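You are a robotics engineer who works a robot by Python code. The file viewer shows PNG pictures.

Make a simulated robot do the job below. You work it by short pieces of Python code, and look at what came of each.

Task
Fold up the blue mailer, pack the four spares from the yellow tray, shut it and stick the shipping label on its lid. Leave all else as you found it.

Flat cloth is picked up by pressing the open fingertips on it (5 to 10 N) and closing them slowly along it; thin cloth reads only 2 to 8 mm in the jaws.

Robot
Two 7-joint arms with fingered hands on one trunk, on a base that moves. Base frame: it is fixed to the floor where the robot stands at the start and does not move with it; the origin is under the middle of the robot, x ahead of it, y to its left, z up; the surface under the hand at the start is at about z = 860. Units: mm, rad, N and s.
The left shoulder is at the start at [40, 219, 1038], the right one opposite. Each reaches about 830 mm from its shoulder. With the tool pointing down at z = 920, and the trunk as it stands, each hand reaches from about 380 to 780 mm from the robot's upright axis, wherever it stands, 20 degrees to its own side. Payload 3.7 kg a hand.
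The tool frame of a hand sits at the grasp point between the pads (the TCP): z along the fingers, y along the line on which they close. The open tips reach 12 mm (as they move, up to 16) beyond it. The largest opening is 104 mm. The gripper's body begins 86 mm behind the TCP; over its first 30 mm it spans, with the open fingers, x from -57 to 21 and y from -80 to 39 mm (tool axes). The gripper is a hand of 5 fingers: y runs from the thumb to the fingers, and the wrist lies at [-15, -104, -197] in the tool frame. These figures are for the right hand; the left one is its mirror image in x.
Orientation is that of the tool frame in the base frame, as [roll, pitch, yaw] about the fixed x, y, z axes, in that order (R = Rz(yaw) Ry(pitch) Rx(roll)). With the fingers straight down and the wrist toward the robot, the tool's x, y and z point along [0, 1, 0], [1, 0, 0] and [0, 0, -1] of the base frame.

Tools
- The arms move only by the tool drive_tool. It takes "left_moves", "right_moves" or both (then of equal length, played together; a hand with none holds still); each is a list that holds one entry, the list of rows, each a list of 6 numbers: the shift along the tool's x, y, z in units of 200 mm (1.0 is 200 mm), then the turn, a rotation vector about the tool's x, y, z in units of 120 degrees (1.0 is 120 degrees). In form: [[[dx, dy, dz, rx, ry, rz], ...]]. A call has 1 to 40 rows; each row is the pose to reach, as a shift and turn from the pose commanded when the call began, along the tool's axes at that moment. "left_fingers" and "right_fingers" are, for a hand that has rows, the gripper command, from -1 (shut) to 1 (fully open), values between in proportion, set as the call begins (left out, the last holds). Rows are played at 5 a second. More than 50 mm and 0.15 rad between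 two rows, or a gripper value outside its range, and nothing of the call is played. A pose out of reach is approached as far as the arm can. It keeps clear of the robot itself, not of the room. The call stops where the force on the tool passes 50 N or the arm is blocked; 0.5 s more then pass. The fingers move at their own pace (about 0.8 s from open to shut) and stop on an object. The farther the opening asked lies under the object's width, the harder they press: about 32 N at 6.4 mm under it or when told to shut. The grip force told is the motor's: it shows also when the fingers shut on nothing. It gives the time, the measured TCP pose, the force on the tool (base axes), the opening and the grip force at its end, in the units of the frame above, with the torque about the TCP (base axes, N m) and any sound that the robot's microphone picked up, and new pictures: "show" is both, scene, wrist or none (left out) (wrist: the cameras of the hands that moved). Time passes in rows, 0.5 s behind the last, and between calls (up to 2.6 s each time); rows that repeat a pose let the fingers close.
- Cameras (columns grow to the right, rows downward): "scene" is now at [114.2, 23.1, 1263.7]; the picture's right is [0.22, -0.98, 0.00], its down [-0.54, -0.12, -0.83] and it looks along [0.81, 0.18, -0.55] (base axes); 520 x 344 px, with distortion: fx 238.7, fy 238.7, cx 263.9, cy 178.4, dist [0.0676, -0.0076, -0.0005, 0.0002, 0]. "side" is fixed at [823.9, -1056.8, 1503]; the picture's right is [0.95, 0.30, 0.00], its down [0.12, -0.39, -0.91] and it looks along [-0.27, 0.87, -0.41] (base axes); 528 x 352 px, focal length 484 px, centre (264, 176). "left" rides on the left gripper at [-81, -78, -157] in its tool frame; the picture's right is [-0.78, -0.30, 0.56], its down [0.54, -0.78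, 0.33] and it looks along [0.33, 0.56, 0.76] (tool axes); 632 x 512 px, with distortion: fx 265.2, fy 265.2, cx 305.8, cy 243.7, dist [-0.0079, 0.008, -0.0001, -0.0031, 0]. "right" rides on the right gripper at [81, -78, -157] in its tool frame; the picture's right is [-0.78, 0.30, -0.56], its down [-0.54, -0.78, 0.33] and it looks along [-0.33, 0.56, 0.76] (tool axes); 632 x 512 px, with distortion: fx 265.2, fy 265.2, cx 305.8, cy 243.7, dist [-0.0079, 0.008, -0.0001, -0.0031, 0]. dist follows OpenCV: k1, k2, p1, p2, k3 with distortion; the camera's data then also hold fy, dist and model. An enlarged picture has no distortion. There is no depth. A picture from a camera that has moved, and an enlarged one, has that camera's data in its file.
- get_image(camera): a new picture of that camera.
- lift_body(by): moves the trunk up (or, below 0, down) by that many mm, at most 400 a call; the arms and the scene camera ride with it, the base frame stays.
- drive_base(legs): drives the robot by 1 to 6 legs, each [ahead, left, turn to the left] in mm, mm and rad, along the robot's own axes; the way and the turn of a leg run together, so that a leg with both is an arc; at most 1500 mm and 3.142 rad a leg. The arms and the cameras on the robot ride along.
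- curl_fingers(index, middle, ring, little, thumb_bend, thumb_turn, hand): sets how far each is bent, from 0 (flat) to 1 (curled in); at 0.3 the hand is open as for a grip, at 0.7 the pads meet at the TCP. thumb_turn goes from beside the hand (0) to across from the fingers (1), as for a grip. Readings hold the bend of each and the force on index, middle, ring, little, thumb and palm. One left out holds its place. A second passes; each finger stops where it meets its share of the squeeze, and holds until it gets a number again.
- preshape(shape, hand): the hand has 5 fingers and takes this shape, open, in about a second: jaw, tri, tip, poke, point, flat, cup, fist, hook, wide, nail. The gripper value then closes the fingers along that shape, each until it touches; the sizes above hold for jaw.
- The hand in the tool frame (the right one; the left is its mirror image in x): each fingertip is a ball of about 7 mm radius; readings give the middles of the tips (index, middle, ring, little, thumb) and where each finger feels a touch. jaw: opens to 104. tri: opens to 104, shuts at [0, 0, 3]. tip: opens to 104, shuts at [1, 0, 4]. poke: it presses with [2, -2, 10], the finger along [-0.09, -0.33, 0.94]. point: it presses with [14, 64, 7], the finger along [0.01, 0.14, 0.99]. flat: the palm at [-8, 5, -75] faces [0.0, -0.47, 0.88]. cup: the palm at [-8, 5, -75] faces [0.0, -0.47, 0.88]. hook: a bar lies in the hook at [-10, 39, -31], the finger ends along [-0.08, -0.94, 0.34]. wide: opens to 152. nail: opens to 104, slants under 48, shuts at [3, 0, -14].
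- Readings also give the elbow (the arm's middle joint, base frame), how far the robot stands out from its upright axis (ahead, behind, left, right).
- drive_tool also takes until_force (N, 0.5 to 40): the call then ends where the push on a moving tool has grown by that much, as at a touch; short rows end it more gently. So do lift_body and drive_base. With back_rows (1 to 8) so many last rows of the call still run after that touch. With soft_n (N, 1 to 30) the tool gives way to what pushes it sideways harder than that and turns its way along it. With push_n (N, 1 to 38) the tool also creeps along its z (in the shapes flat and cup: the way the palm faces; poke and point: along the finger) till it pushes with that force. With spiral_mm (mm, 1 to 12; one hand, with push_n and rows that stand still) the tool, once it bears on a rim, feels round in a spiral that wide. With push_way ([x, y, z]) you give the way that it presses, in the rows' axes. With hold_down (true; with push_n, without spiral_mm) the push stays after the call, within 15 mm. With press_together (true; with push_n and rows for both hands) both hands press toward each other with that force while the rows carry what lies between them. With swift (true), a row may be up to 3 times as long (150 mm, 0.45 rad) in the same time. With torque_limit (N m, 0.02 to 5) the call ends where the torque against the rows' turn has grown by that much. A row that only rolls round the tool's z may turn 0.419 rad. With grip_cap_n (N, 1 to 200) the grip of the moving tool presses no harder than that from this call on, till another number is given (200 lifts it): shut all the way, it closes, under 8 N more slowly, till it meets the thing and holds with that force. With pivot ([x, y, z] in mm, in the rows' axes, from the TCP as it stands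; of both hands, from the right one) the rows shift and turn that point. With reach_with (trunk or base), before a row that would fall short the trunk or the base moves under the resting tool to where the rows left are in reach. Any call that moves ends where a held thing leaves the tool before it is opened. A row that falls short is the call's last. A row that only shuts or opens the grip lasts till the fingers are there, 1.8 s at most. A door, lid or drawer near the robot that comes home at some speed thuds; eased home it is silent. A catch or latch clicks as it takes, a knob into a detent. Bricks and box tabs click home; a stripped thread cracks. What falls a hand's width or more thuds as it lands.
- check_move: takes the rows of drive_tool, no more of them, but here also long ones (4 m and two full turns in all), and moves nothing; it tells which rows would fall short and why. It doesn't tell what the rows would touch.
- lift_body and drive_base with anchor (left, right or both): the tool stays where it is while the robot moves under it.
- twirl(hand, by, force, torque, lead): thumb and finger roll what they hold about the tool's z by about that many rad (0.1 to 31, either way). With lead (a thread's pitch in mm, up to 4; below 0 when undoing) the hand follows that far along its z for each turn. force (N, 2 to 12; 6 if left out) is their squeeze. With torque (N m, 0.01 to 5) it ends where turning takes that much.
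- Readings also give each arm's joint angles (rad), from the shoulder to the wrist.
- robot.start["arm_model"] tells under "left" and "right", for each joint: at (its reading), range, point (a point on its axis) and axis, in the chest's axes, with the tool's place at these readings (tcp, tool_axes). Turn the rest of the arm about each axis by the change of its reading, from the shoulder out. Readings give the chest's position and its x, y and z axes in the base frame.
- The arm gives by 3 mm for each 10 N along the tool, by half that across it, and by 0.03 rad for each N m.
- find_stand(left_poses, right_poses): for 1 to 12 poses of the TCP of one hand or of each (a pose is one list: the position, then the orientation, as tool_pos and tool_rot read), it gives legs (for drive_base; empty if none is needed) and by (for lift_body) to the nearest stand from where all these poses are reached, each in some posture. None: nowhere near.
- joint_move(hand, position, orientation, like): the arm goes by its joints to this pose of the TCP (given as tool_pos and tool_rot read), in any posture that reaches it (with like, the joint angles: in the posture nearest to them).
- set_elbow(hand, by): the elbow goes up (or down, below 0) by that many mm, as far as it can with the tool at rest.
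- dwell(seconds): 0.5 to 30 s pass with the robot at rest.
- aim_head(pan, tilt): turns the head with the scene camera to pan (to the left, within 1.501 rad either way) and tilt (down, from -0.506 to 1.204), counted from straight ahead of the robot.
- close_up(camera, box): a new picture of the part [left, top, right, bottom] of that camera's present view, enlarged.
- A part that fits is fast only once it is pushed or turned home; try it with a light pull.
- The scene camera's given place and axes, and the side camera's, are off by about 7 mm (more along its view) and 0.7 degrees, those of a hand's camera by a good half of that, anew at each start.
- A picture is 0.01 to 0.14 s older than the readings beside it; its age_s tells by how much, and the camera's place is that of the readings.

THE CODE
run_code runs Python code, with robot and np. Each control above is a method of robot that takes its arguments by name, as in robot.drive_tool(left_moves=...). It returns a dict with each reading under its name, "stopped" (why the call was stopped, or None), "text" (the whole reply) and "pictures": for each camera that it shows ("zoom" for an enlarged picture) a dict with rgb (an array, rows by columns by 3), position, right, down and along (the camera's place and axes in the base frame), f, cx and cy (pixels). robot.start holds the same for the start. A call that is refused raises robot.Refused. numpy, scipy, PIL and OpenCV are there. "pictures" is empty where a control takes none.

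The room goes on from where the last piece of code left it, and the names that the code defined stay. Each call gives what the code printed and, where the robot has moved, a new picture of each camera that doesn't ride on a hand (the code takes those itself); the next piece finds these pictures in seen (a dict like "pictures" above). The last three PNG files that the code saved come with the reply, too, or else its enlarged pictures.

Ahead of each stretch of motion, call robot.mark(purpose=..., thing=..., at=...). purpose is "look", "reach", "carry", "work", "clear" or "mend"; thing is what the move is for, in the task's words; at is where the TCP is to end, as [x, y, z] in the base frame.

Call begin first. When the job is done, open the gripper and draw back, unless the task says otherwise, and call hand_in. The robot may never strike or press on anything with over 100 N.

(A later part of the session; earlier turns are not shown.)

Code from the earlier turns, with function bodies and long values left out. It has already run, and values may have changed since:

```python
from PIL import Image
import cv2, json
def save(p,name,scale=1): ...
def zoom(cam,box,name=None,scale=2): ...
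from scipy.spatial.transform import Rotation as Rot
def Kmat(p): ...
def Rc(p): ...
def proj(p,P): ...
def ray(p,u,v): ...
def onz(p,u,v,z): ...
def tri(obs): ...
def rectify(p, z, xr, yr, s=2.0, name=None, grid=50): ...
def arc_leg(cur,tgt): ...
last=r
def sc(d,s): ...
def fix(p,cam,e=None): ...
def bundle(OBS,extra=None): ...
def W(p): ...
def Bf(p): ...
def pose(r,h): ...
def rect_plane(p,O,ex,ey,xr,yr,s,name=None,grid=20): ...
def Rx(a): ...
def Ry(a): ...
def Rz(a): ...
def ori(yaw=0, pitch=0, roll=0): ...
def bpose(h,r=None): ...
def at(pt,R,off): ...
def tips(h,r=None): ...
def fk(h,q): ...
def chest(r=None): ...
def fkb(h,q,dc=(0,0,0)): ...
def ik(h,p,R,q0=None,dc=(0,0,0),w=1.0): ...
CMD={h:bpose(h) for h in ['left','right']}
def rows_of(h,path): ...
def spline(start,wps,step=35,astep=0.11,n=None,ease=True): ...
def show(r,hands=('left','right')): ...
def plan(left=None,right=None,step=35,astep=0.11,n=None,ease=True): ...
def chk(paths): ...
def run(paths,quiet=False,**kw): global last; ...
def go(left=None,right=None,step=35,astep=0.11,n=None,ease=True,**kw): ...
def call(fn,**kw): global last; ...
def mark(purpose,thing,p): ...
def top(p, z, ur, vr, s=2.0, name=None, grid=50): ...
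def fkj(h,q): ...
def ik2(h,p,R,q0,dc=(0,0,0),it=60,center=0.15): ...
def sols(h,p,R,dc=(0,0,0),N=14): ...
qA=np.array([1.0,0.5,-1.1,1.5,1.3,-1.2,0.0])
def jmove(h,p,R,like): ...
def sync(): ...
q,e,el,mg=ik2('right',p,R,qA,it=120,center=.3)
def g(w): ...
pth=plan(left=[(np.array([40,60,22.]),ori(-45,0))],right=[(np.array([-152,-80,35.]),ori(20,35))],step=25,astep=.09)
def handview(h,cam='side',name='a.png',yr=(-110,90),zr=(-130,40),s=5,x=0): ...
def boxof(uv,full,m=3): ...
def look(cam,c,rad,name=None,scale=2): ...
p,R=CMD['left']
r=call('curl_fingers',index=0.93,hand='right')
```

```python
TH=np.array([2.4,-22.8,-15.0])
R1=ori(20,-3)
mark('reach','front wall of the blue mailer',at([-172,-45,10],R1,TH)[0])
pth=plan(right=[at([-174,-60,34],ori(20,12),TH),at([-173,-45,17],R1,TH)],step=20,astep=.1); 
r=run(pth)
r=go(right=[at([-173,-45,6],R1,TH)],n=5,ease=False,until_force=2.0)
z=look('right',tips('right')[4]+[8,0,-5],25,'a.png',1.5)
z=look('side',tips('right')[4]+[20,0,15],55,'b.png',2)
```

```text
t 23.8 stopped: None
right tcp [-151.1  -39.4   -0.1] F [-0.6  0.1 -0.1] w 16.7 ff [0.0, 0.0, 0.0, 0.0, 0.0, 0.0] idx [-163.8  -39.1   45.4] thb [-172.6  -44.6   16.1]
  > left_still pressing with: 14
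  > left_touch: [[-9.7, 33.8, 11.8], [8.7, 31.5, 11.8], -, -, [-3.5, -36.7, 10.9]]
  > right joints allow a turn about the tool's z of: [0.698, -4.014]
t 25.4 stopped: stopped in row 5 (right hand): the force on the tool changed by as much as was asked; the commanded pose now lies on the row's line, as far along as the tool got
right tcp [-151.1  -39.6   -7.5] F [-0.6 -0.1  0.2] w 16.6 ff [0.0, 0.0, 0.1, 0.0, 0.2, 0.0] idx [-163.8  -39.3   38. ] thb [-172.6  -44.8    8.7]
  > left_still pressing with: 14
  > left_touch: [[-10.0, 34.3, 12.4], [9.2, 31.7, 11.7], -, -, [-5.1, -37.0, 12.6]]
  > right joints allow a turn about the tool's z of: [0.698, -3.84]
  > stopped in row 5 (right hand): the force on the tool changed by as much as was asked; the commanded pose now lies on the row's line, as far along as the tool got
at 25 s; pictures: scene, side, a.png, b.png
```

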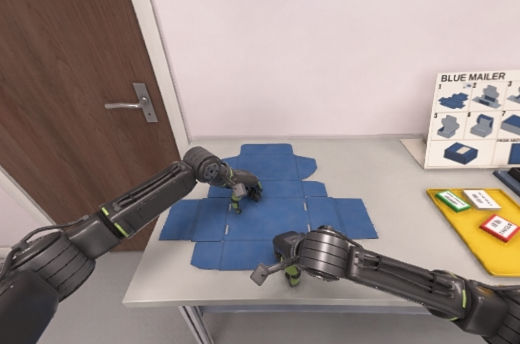

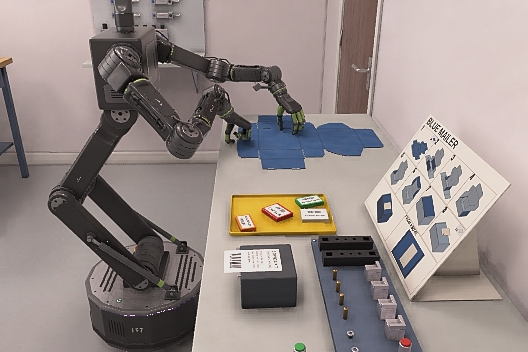

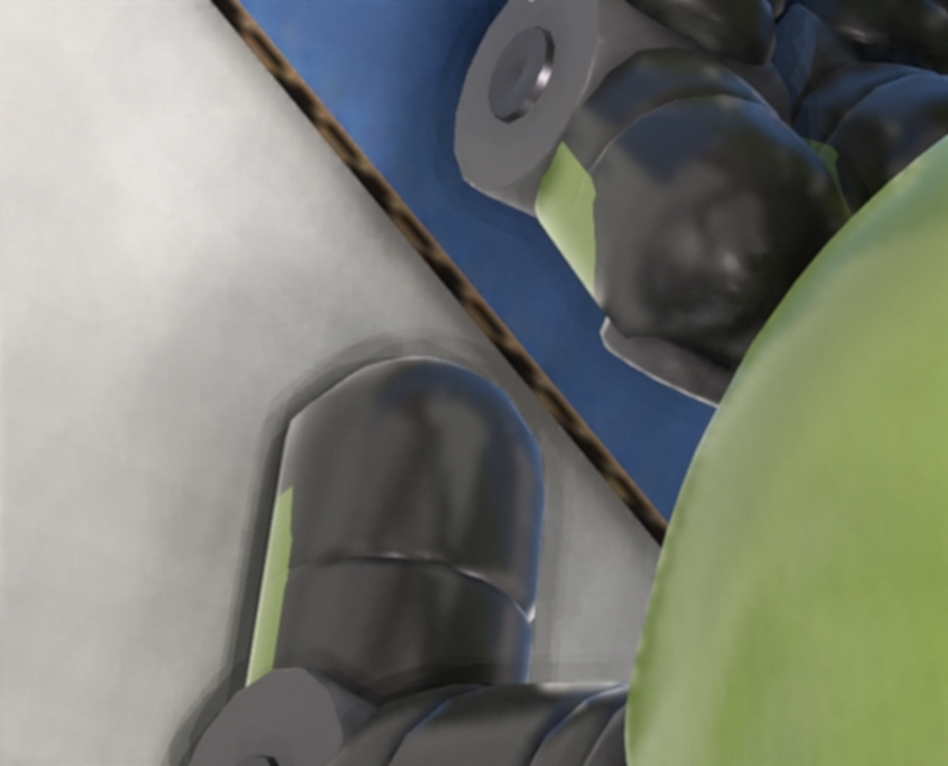

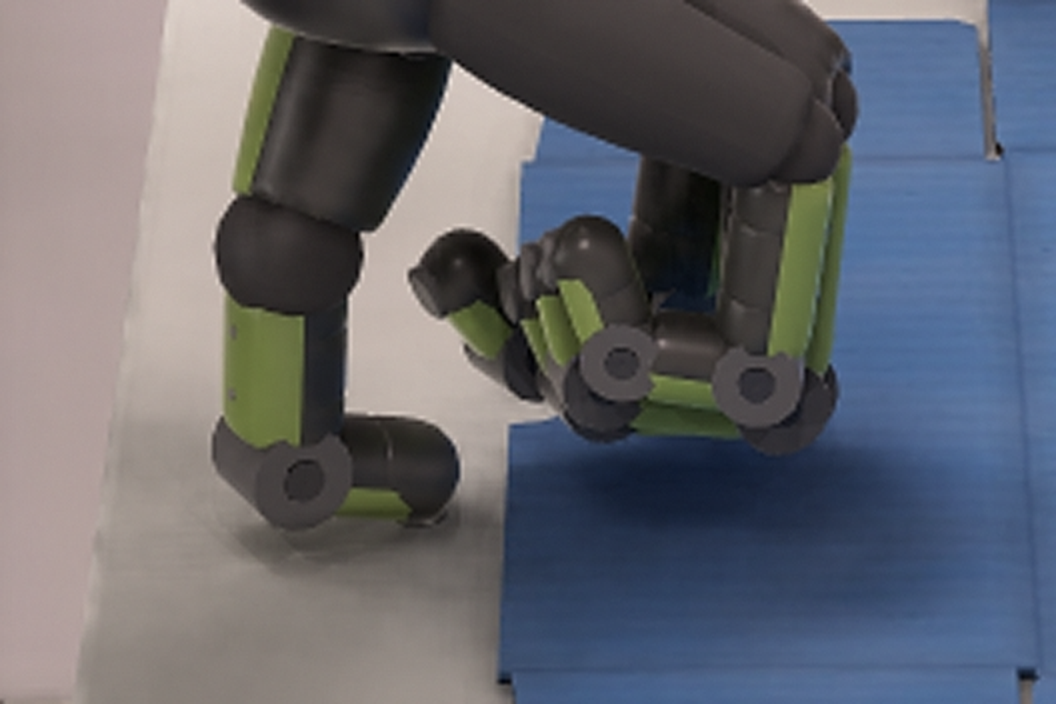

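```python
mark('work','front wall of the blue mailer',CMD['right'][0]+[11,0,0])
p,R=CMD['right']
r=run({'right':[(p+[d,0,-.7],R) for d in (0,3,6,8,9.5,11,11)]},push_n=2.5)
print(r['right_fingertips'])
z=look('right',tips('right')[4]+[8,0,-5],25,'a.png',1.5)
z=look('side',tips('right')[4]+[10,0,5],40,'b.png',2)
```

```text
t 27.1 stopped: None
right tcp [-140.6  -39.3   -7.4] F [-3.2 -0.3  2.6] w 16.7 ff [0.1, 0.0, 0.0, 0.0, 5.3, 0.0] idx [-153.3  -39.    38.1] thb [-162.1  -44.6    8.8]
  > left_still pressing with: 14
  > left_touch: [[-9.5, 33.9, 12.0], [8.9, 30.5, 11.6], -, -, [-4.0, -35.9, 12.5]]
  > right_touch: [-, -, -, -, [0.6, -18.7, -8.3]]
  > right joints allow a turn about the tool's z of: [0.698, -3.84]
[[4.6, -14.2, -44.8], [-8.4, -4.0, -47.6], [-24.2, -6.7, -54.4], [-36.4, -7.6, -62.6], [2.4, -22.8, -15.0]]
at 27 s; pictures: scene, side, a.png, b.png
```

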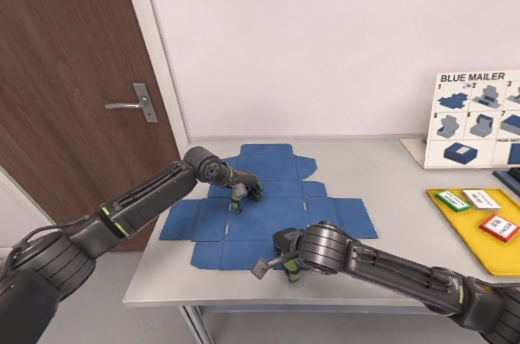

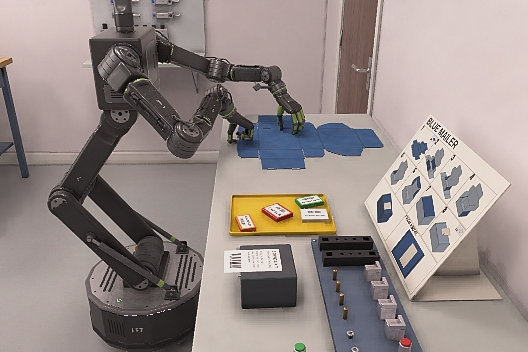

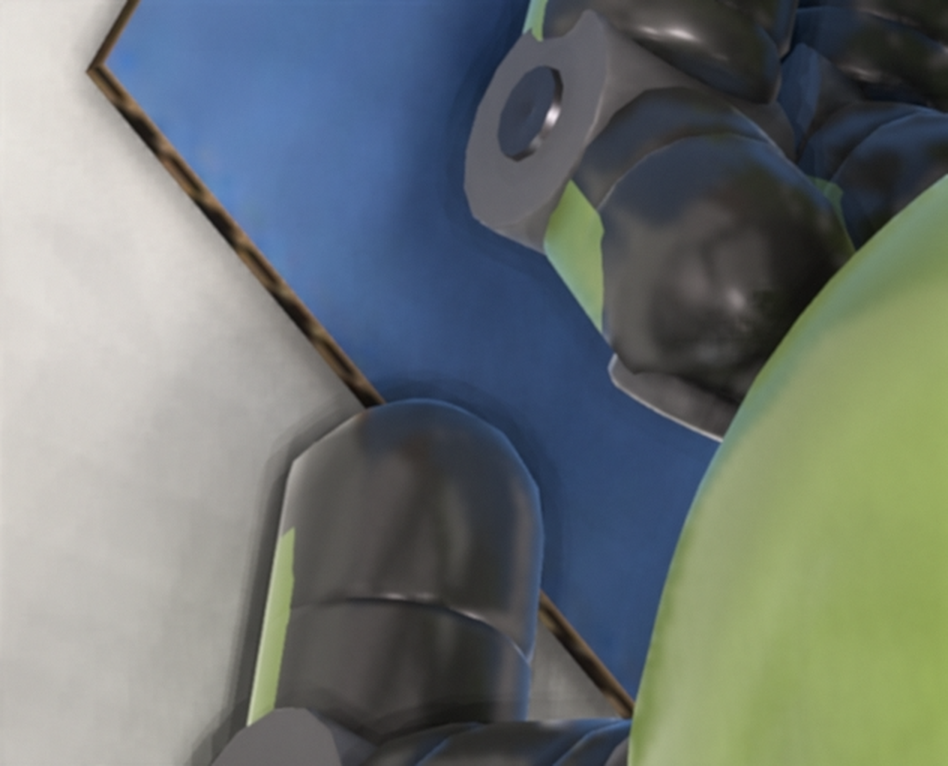

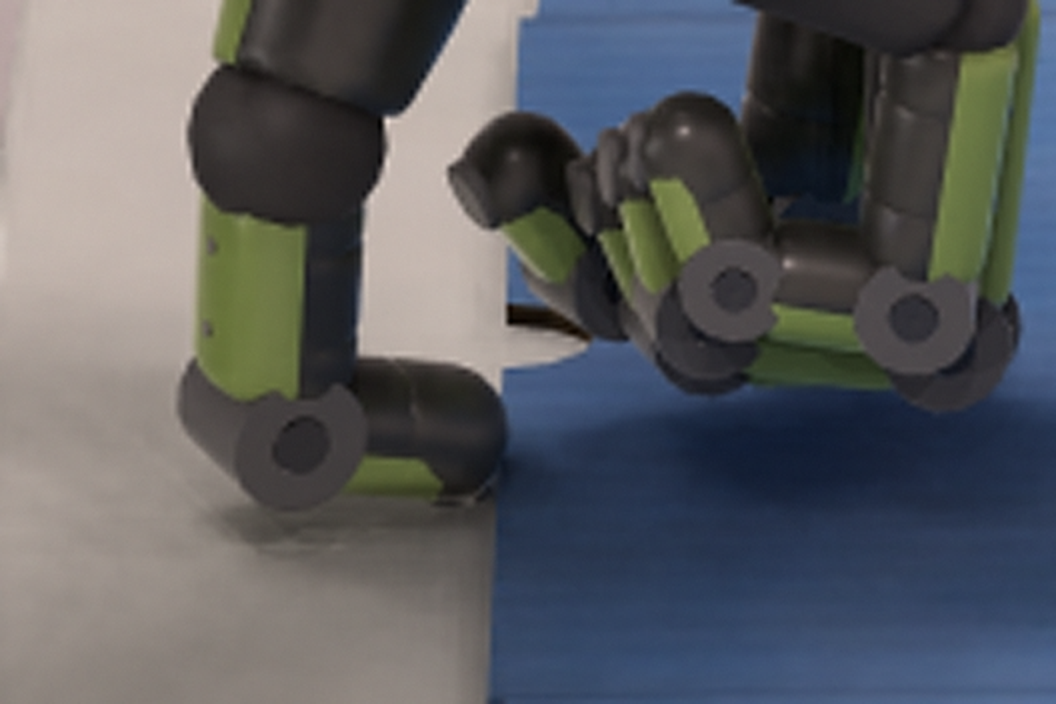

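```python
p,R=CMD['right']; NAIL=TH+np.array([-1,5.5,6.5]); Cn=p+R@NAIL; print(Cn)
hinge=np.array([-78.5,2.6]); r0=hinge[0]-Cn[0]-1.3
def arcpt(al,rad,v,h=hinge): a=np.radians(al); return np.array([h[0]-rad*np.cos(a),v,h[1]+rad*np.sin(a)])
path=[at(arcpt(0,r0,Cn[1],[hinge[0],Cn[2]-.5]),R,NAIL)]+[at(arcpt(a,r0,Cn[1],[hinge[0],Cn[2]]),ori(20,-3+a*.3),NAIL) for a in (1.5,4,8,13,18,22)]
mark('work','front wall of the blue mailer',path[-1][0])
r=run({'right':path})
z=look('right',tips('right')[4]+[8,0,-5],35,'a.png',1.5)
z=look('side',tips('right')[4]+[40,0,0],90,'b.png',2)
```

```text
[-156.9  -43.8    2. ]
t 29.7 stopped: None
right tcp [-132.  -38.   23.] F [-0.5 -0.4 -0.2] w 16.8 ff [0.0, 0.0, 0.0, 0.0, 0.0, 0.1] idx [-149.4  -39.3   66.9] thb [-155.1  -43.8   36.6]
  > left_still pressing with: 14
  > left_touch: [-, [9.4, 31.1, 12.2], -, -, [-4.4, -35.9, 12.7]]
  > right joints allow a turn about the tool's z of: [0.698, -4.014]
at 30 s; pictures: scene, side, a.png, b.png
```

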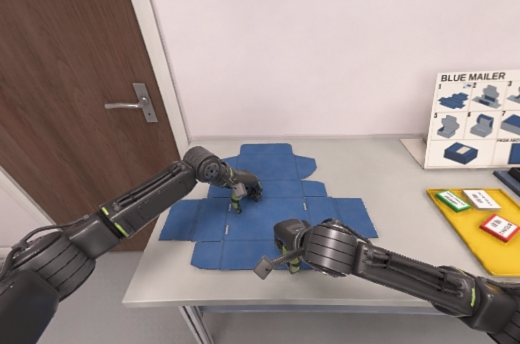

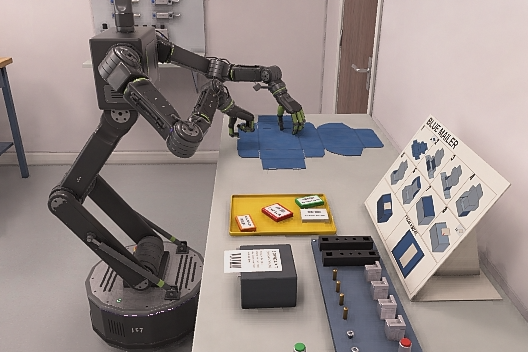

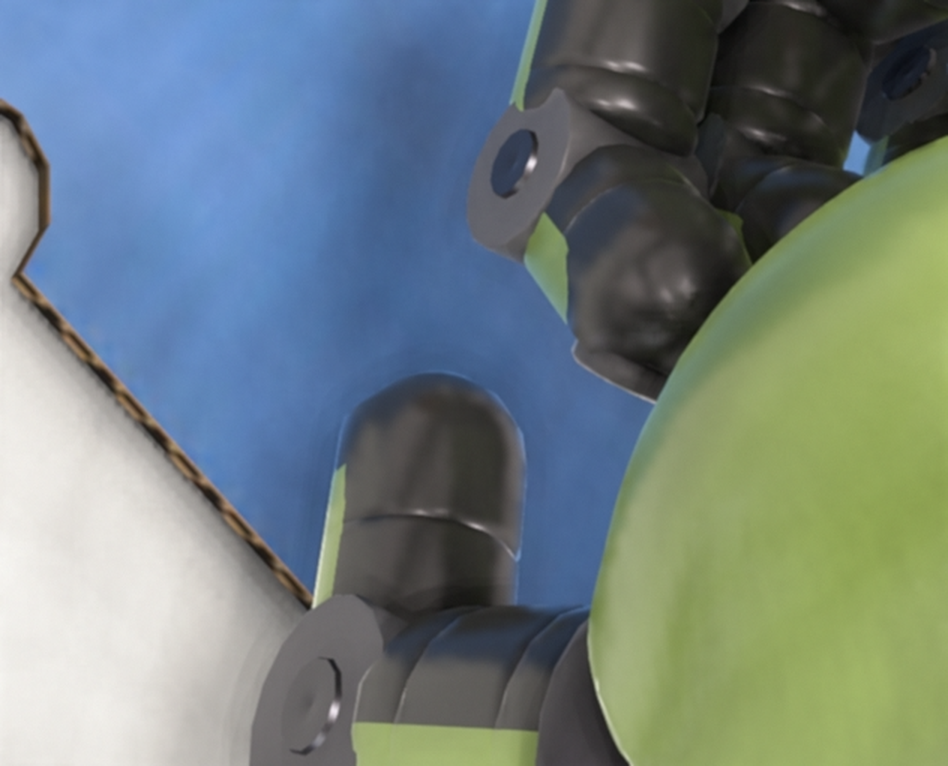

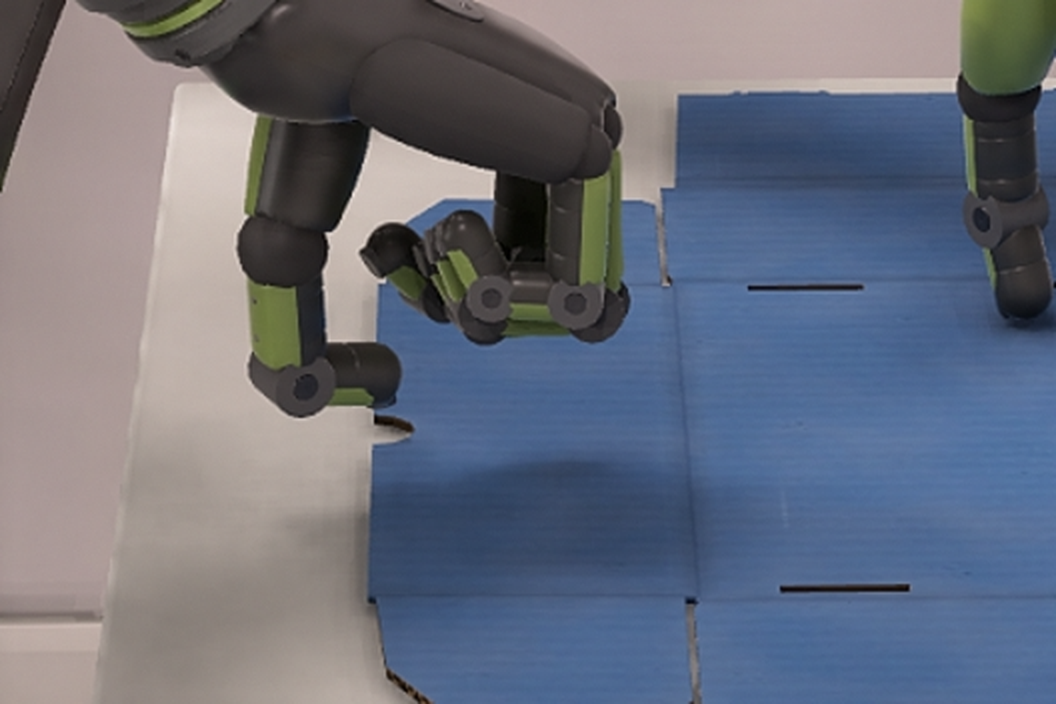

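```python
ZT=3.8  # top of the board in the bench frame
def hingeT(p0,axis,ang):
    R=Rot.from_rotvec(np.array(axis,float)*np.radians(ang)).as_matrix(); T=np.eye(4); p0=np.array(p0,float); T[:3,:3]=R; T[:3,3]=p0-R@p0; return T
ST=dict(u=0,v=0,yaw=0,F=0,B=0,eRF=0,eLF=0,eRB=0,eLB=0,R=0,L=0,Ri=0,Li=0,lid=0,fR=0,fL=0,T=0)
HZ=2.4
def frames(s):
    T0=np.eye(4); T0[:3,:3]=Rz(s['yaw']); T0[:3,3]=[s['u'],s['v'],s.get('z',0)]
    F={'base':T0}
    F['F']=T0@hingeT([-78.5,0,HZ],[0,1,0],s['F']); F['B']=T0@hingeT([78.5,0,HZ],[0,-1,0],s['B'])
    F['lid']=F['B']@hingeT([158,0,HZ],[0,-1,0],s['lid']); F['T']=F['lid']@hingeT([308,0,HZ],[0,-1,0],s['T'])
    for sd,k in (('R',-1),('L',1)):
        F['e'+sd+'F']=F['F']@hingeT([0,k*113.5,HZ],[k,0,0],s['e'+sd+'F']); F['e'+sd+'B']=F['B']@hingeT([0,k*113.5,HZ],[k,0,0],s['e'+sd+'B'])
        F[sd]=T0@hingeT([0,k*117,HZ],[k,0,0],s[sd])
        F[sd+'i']=F[sd]@hingeT([0,k*198.5,HZ],[k,0,0],s[sd+'i']/2)@hingeT([0,k*205.5,HZ],[k,0,0],s[sd+'i']/2)
        F['f'+sd]=F['lid']@hingeT([0,k*105,HZ],[k,0,0],s['f'+sd])
    return F
POLY={'base':[(-78.5,-116),(78.5,-116),(78.5,116),(-78.5,116)],'F':[(-78.5,-115.5),(-157.5,-115.5),(-157.5,-11),(-147,0),(-157.5,11),(-157.5,115.5),(-78.5,115.5)],
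 'B':[(78.5,-115.5),(157.5,-115.5),(157.5,115.5),(78.5,115.5)],'lid':[(158,-107),(308,-107),(308,107),(158,107)],'T':[(308,-101),(365,-101),(378,-95),(384,-82),(384,82),(378,95),(365,101),(308,101)]}
for sd,k in (('R',-1),('L',1)):
    for fb,j in (('F',-1),('B',1)): POLY['e'+sd+fb]=[(j*a,k*b) for a,b in [(81,114),(81,183),(84,187),(140,187),(152.7,162),(155,114)]]
    POLY[sd]=[(a,k*b) for a,b in [(-77.5,117),(-77.5,200),(77.5,200),(77.5,117)]]
    POLY[sd+'i']=[(a,k*b) for a,b in [(-74,205),(-70.7,285),(70.7,285),(74,205)]]
    POLY['f'+sd]=[(a,k*b) for a,b in [(160,105),(166,125),(181,149),(201,167),(223.4,178.5),(275.6,178.7),(301,105)]]
def pt(part,a,b,s=None,z=ZT): return (frames(s or ST)[part]@np.array([a,b,z,1.]))[:3]
def overlay(p,s=None,name='a.png',scale=2,parts=None):
    s=s or ST; F=frames(s)
    im=cv2.resize(np.asarray(p['rgb']).astype(np.uint8),None,fx=scale,fy=scale,interpolation=cv2.INTER_CUBIC)
    for k,pl_ in POLY.items():
        if parts and k not in parts: continue
        P=np.array([W((F[k]@np.array([a,b,ZT,1]))[:3]) for a,b in pl_]); uv=(proj(p,P)+.5)*scale-.5
        cv2.polylines(im,[np.round(uv*16).astype(np.int32)],True,(255,255,0),1,cv2.LINE_AA,4)
    Image.fromarray(im).save(name)
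z=look('side',[-60,0,0],120); overlay(z,name='a.png',scale=2.4)
z=look('scene',[0,0,0],220); overlay(z,name='b.png',scale=2.4)
```

```text
at 30 s; pictures: a.png, b.png
```

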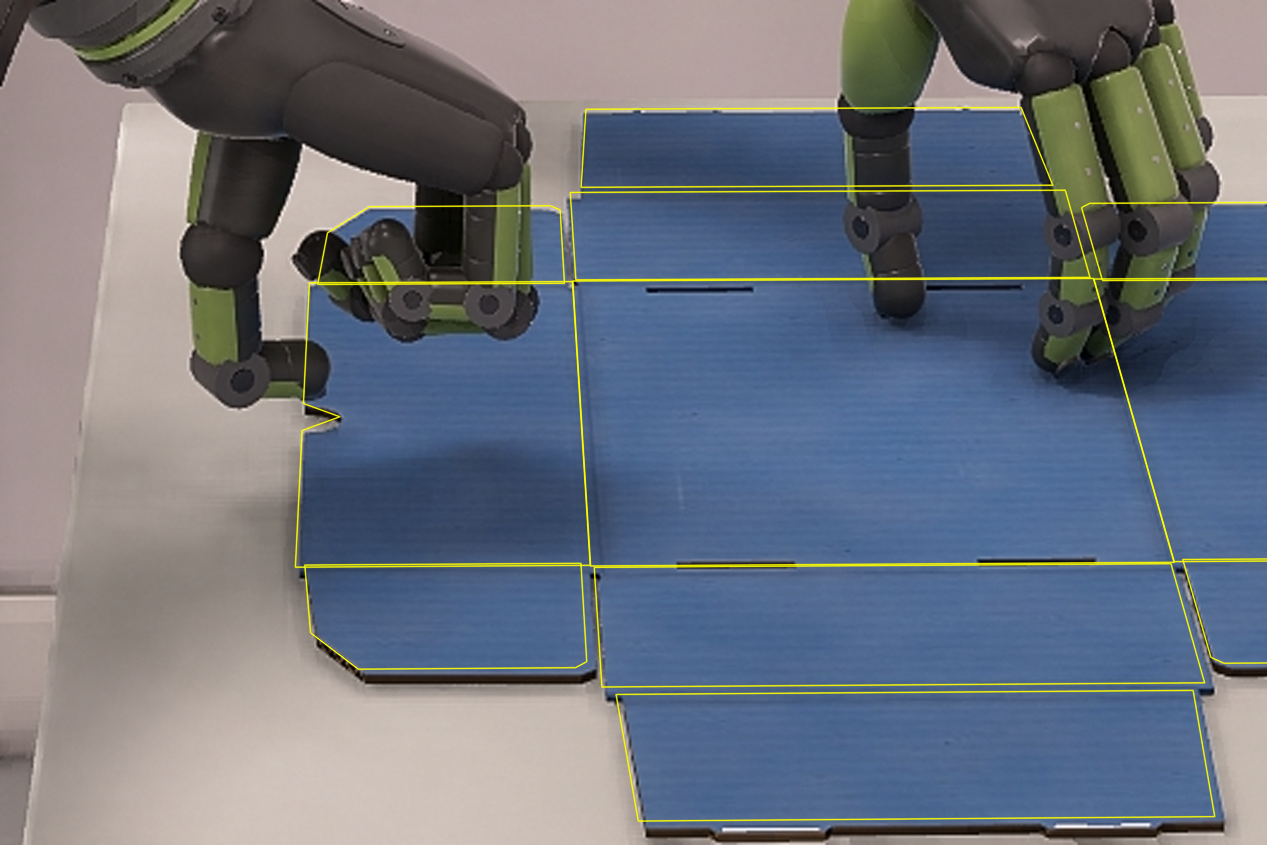

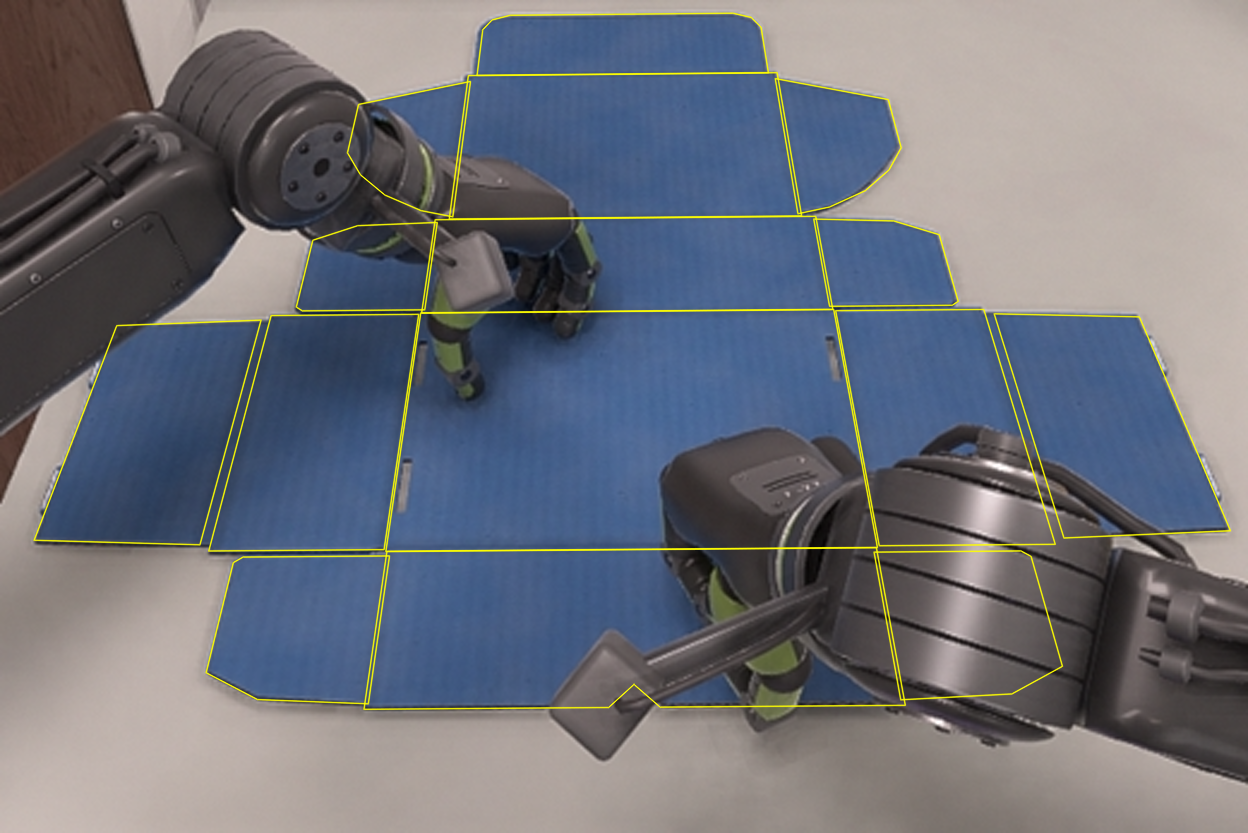

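```python
z=look('left',tips('left')[0],22,'a.png',1.5)
z=look('left',tips('left')[4],22,'b.png',1.5)
z=look('scene',tips('right')[4],35,'c.png',2)
print(tips('left'))
```

```text
[[59.7 31.4 12.1]
 [70.6 41.5 12.6]
 [83.7 53.6 15.6]
 [95.2 63.2 28.6]
 [18.7 81.1 12.4]]
at 30 s; pictures: a.png, b.png, c.png
```

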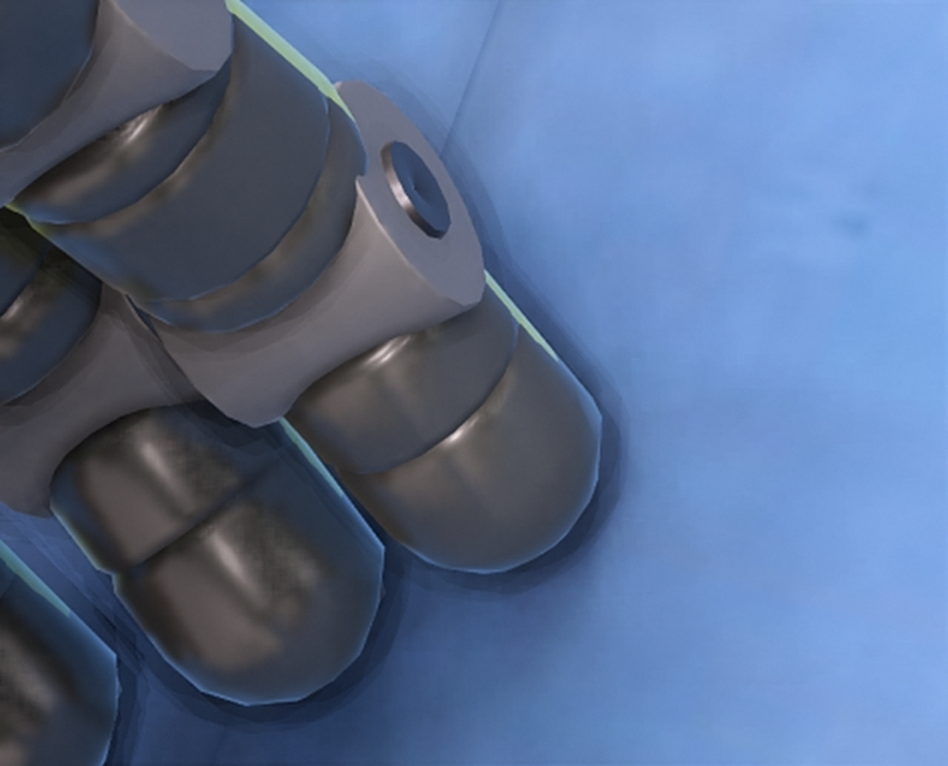

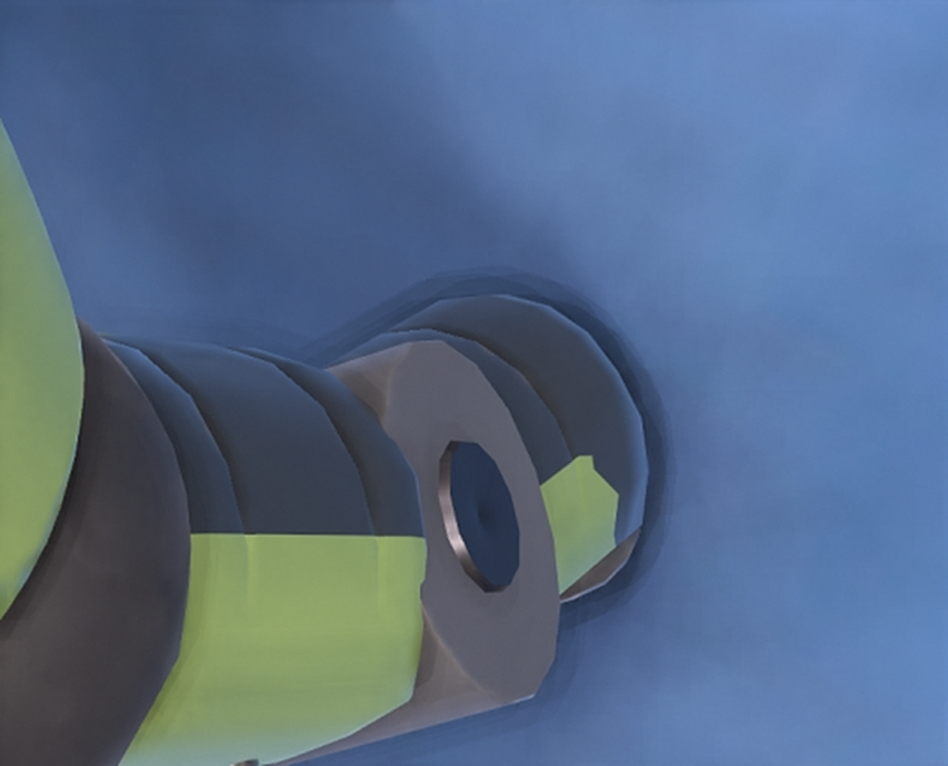

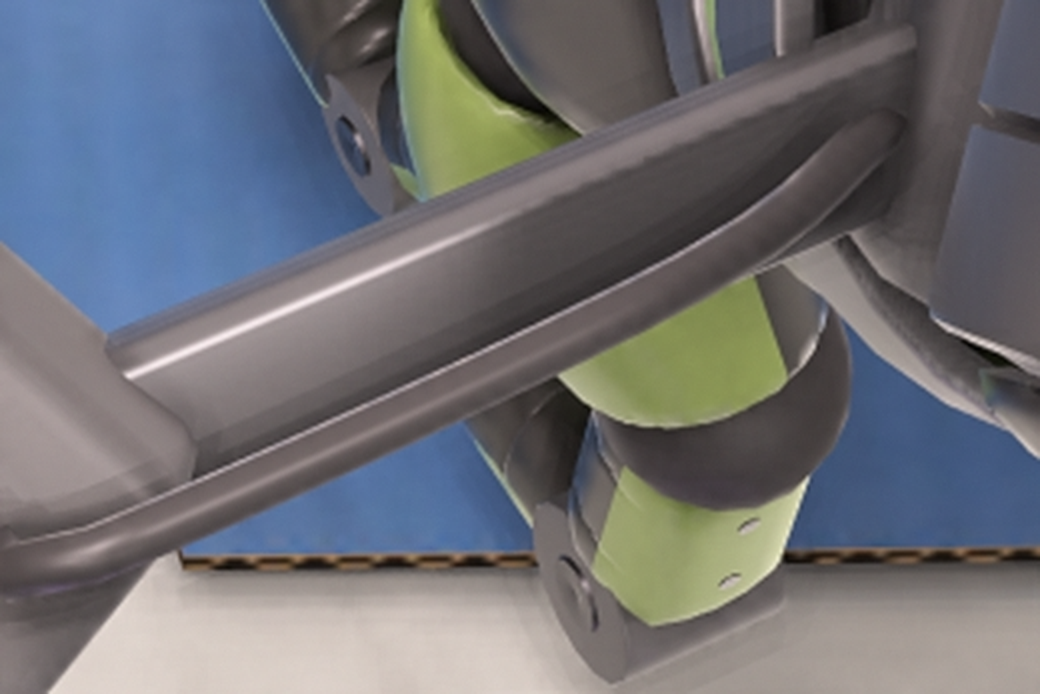

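```python
mark('mend','hold the blue mailer down',CMD['left'][0])
LT=np.array(last['left_fingertips'][4])+[0,0,9]
p,R=CMD['left']; c=p+R@LT
r=run({'left':[at(c-[0,0,3],ori(-45,-1.0),LT)]+[at(c-[0,0,4],ori(-45,-1.8),LT)]*3},push_n=28,hold_down=True)
mark('mend','front wall of the blue mailer',at([-162,-25,9],R1,TH)[0])
R1=ori(14,-4)
r=go(right=[at([-169,-30,20],R1,TH),at([-169,-26,10.5],R1,TH)],step=12)
p,R=CMD['right']
r=run({'right':[(p+[d,0,-2],R) for d in (0,0,3,5.5,7.5,9,9)]},push_n=2.0)
```

```text
t 30.7 stopped: None
left tcp [42.8 55.5 15.7] F [-0.4  1.3 26.4] w 50.9 ff [13.2, 7.4, 0.0, 0.0, 6.8, 0.0] idx [59.1 30.3 12.7] thb [18.5 81.  12.2]
  > left_mean force: [0.02, 1.55, 28.22]
  > left_still pressing with: 28
  > left_touch: [[-10.3, 30.9, 11.9], [7.7, 30.2, 11.2], -, -, [-2.8, -39.3, 12.0]]
  > right_mean force: [0.13, 0.3, -0.24]
  > left joints allow a turn about the tool's z of: [0.873, -2.094]
t 32.9 stopped: None
right tcp [-147.4  -24.4   -6.8] F [-0.   0.5  0.3] w 16.8 ff [0.1, 0.0, 0.0, 0.1, 0.0, 0.0] idx [-159.4  -22.4   38.8] thb [-169.1  -27.3    9.7]
  > left_still pressing with: 28
  > left_touch: [[-10.6, 33.2, 11.5], [8.8, 31.9, 11.5], -, -, [-4.1, -35.1, 10.8]]
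  > right joints allow a turn about the tool's z of: [1.745, -4.014]
t 34.8 stopped: None
right tcp [-138.7  -23.8   -6.5] F [-4.2 -1.5  4.3] w 16.8 ff [0.1, 0.1, 0.1, 0.0, 6.0, 0.1] idx [-150.7  -22.    39.1] thb [-161.8  -27.9   10.9]
  > left_still pressing with: 28
  > left_touch: [[-9.8, 36.2, 12.2], [8.2, 30.4, 11.5], -, -, [-3.4, -36.8, 12.2]]
  > right_touch: [-, -, -, -, [-0.2, -17.9, -9.2]]
  > right joints allow a turn about the tool's z of: [1.92, -3.84]
at 35 s; pictures: scene, side
```

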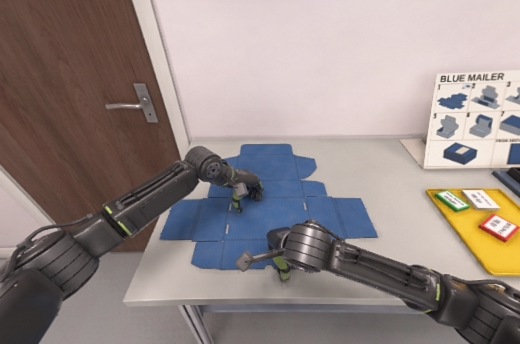

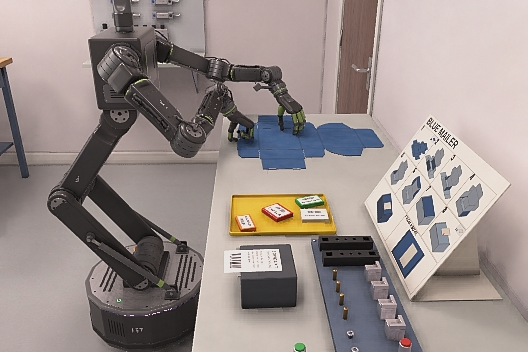

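```python
print(last['right_fingertips'],last['right_bend'])
z=look('side',tips('right')[4]+[5,0,0],30,'a.png',2)
z=look('scene',tips('right')[4],30,'b.png',2)
z=look('right',tips('right')[4]+[4,0,-5],18,'c.png',1.5)
```

```text
[[4.6, -14.2, -44.8], [-8.4, -4.0, -47.6], [-24.2, -6.7, -54.4], [-36.4, -7.6, -62.6], [1.6, -24.5, -15.8]] [0.93, 0.93, 0.95, 0.96, 0.5, 1.0]
at 35 s; pictures: a.png, b.png, c.png
```

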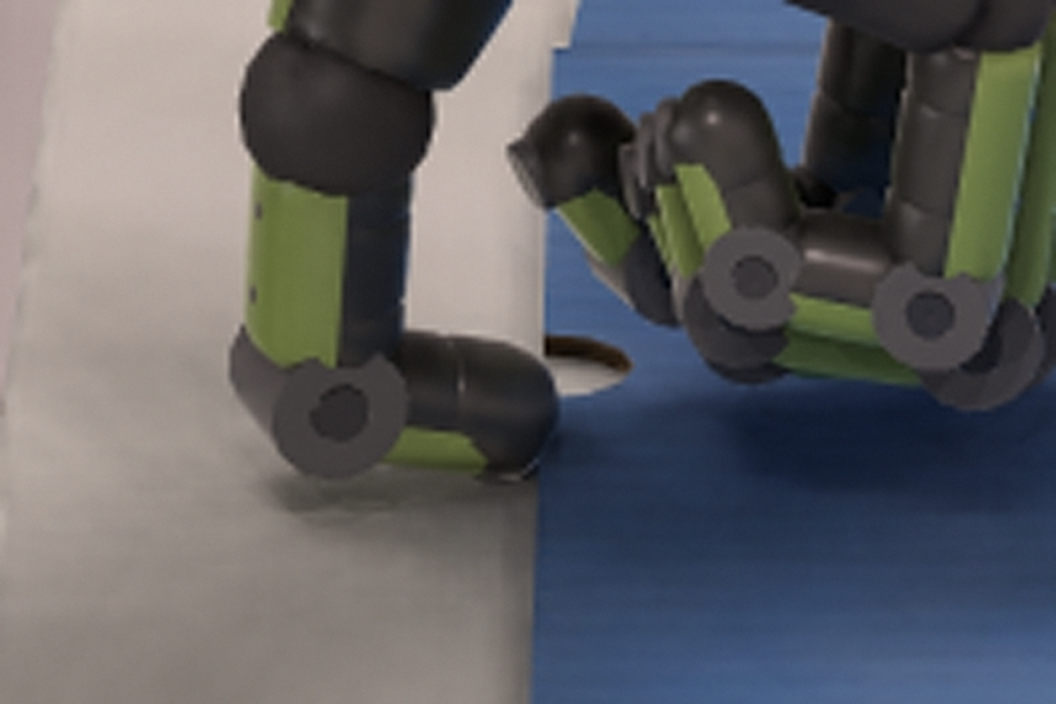

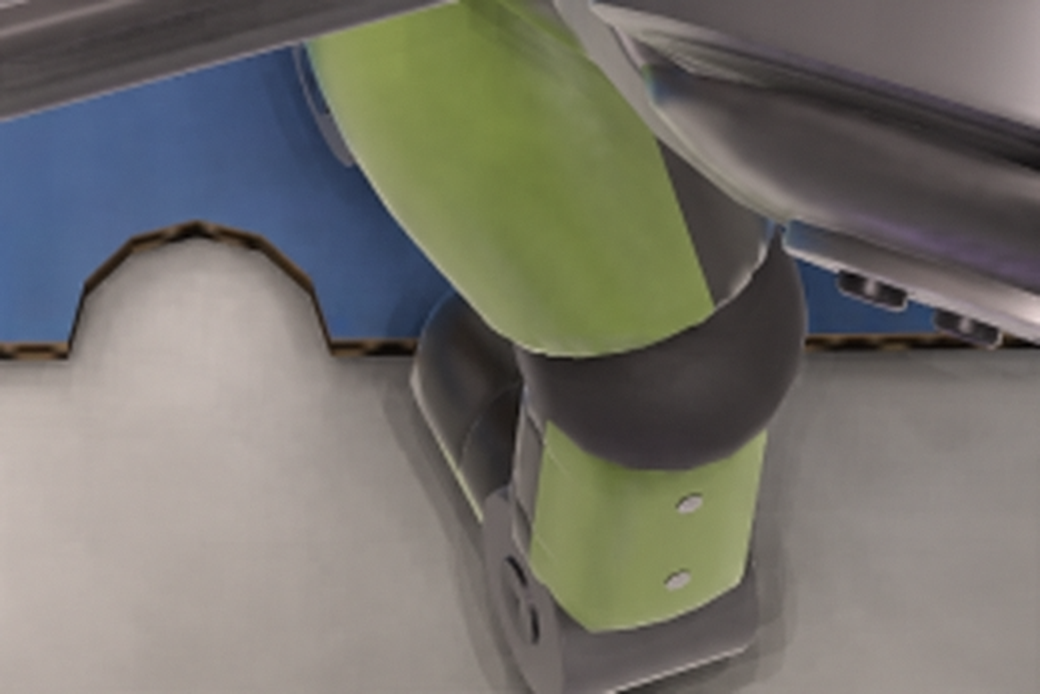

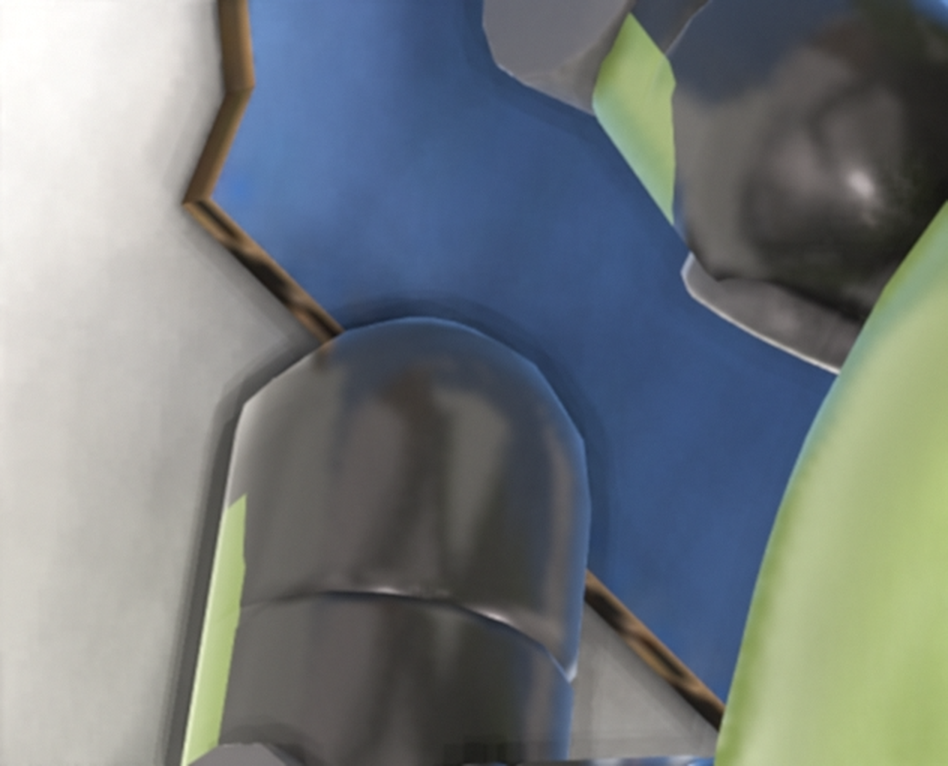

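```python
R1=ori(14,-8.5)
mark('mend','front wall of the blue mailer',at([-162,-27,9],R1,TH)[0])
r=run({'right':[at([-165,-27,11],ori(14,-5.5),TH),at([-168,-27,10.5],R1,TH),at([-168,-27,9],R1,TH),at([-168,-27,8.5],R1,TH),at([-168,-27,8.5],R1,TH)]})
p,R=CMD['right']
r=run({'right':[(p+[d,0,0],R) for d in (0,0,2,4,6,7.5,9,9)]},push_n=5.0)
print(last['right_fingertips'])
z=look('side',tips('right')[4]+[15,0,0],30,'a.png',2)
```

```text
t 36.3 stopped: None
right tcp [-145.7  -24.9   -9.9] F [0.2 0.  4.4] w 15.5 ff [0.0, 0.0, 0.0, 0.0, 4.1, 0.0] idx [-154.   -22.4   36.5] thb [-164.7  -27.3    9.3]
  > left_still pressing with: 28
  > left_touch: [[-10.0, 34.9, 11.9], [7.3, 31.3, 11.7], -, -, [-2.9, -39.0, 11.8]]
  > right_touch: [-, -, -, -, [-1.4, -17.2, -8.3]]
  > right joints allow a turn about the tool's z of: [1.92, -3.84]
t 38.4 stopped: None
right tcp [-139.   -23.9   -9.8] F [-6.9  0.1  7.4] w 16.7 ff [0.1, 0.0, 0.0, 0.0, 12.0, 0.0] idx [-147.2  -21.3   36.6] thb [-160.5  -26.1    9.6]
  > left_still pressing with: 28
  > left_touch: [[-10.4, 35.1, 11.3], [7.0, 31.8, 12.0], -, -, [-4.6, -36.7, 11.8]]
  > right_touch: [-, -, -, -, [0.1, -18.2, -8.8]]
  > right joints allow a turn about the tool's z of: [2.094, -3.491]
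[[4.6, -14.2, -44.8], [-8.4, -4.0, -47.6], [-24.2, -6.7, -54.4], [-36.4, -7.6, -62.6], [3.0, -24.1, -16.0]]
at 38 s; pictures: scene, side, a.png
```

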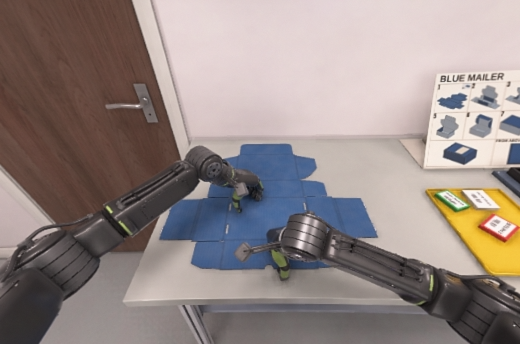

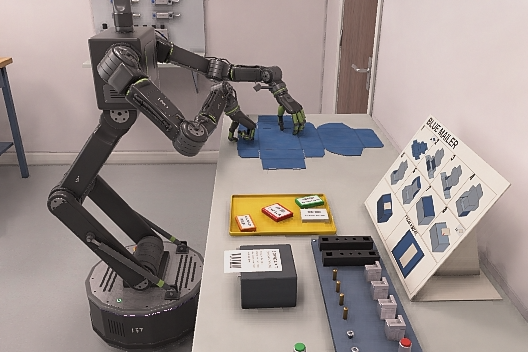

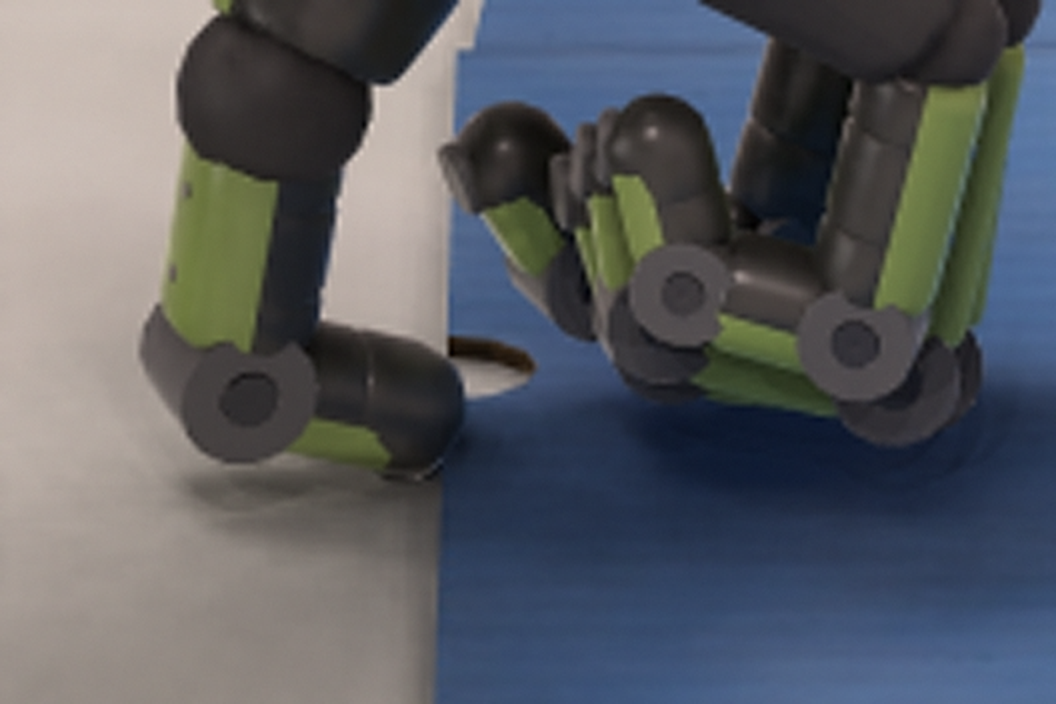

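```python
p,R=CMD['right']; NAIL=np.array([1,-17.5,-9.]); Cn=p+R@NAIL; print(Cn)
path=[]
for dz,pc in [(1.5,-8),(3,-6.5),(4.5,-4.5),(6.5,-2),(9,1),(12,4),(15,6),(18,8)]:
    path.append(at(Cn+[79-np.sqrt(79**2-dz**2),0,dz],ori(14,pc),NAIL))
mark('work','front wall of the blue mailer',path[-1][0])
way=R.T@np.array([1,0,-.05]); way/=np.linalg.norm(way)
r=run({'right':path},push_n=7.0,push_way=[float(x) for x in way])
z=look('side',tips('right')[4]+[40,0,0],70,'a.png',2)
```

```text
[-154.7  -26.7    1.7]
t 40.4 stopped: None
right tcp [-134.   -23.6    9.4] F [-6.6 -0.8 -1.2] w 18.8 ff [0.0, 0.0, 0.0, 0.0, 8.7, 0.0] idx [-154.4  -23.9   52. ] thb [-160.5  -26.8   19.8]
  > left_still pressing with: 28
  > left_touch: [[-9.4, 33.0, 12.2], [7.1, 30.7, 12.1], -, -, [-4.2, -36.5, 11.4]]
  > right_touch: [-, -, -, -, [2.2, -19.7, -8.0]]
  > right joints allow a turn about the tool's z of: [0.698, -4.189]
at 40 s; pictures: scene, side, a.png
```

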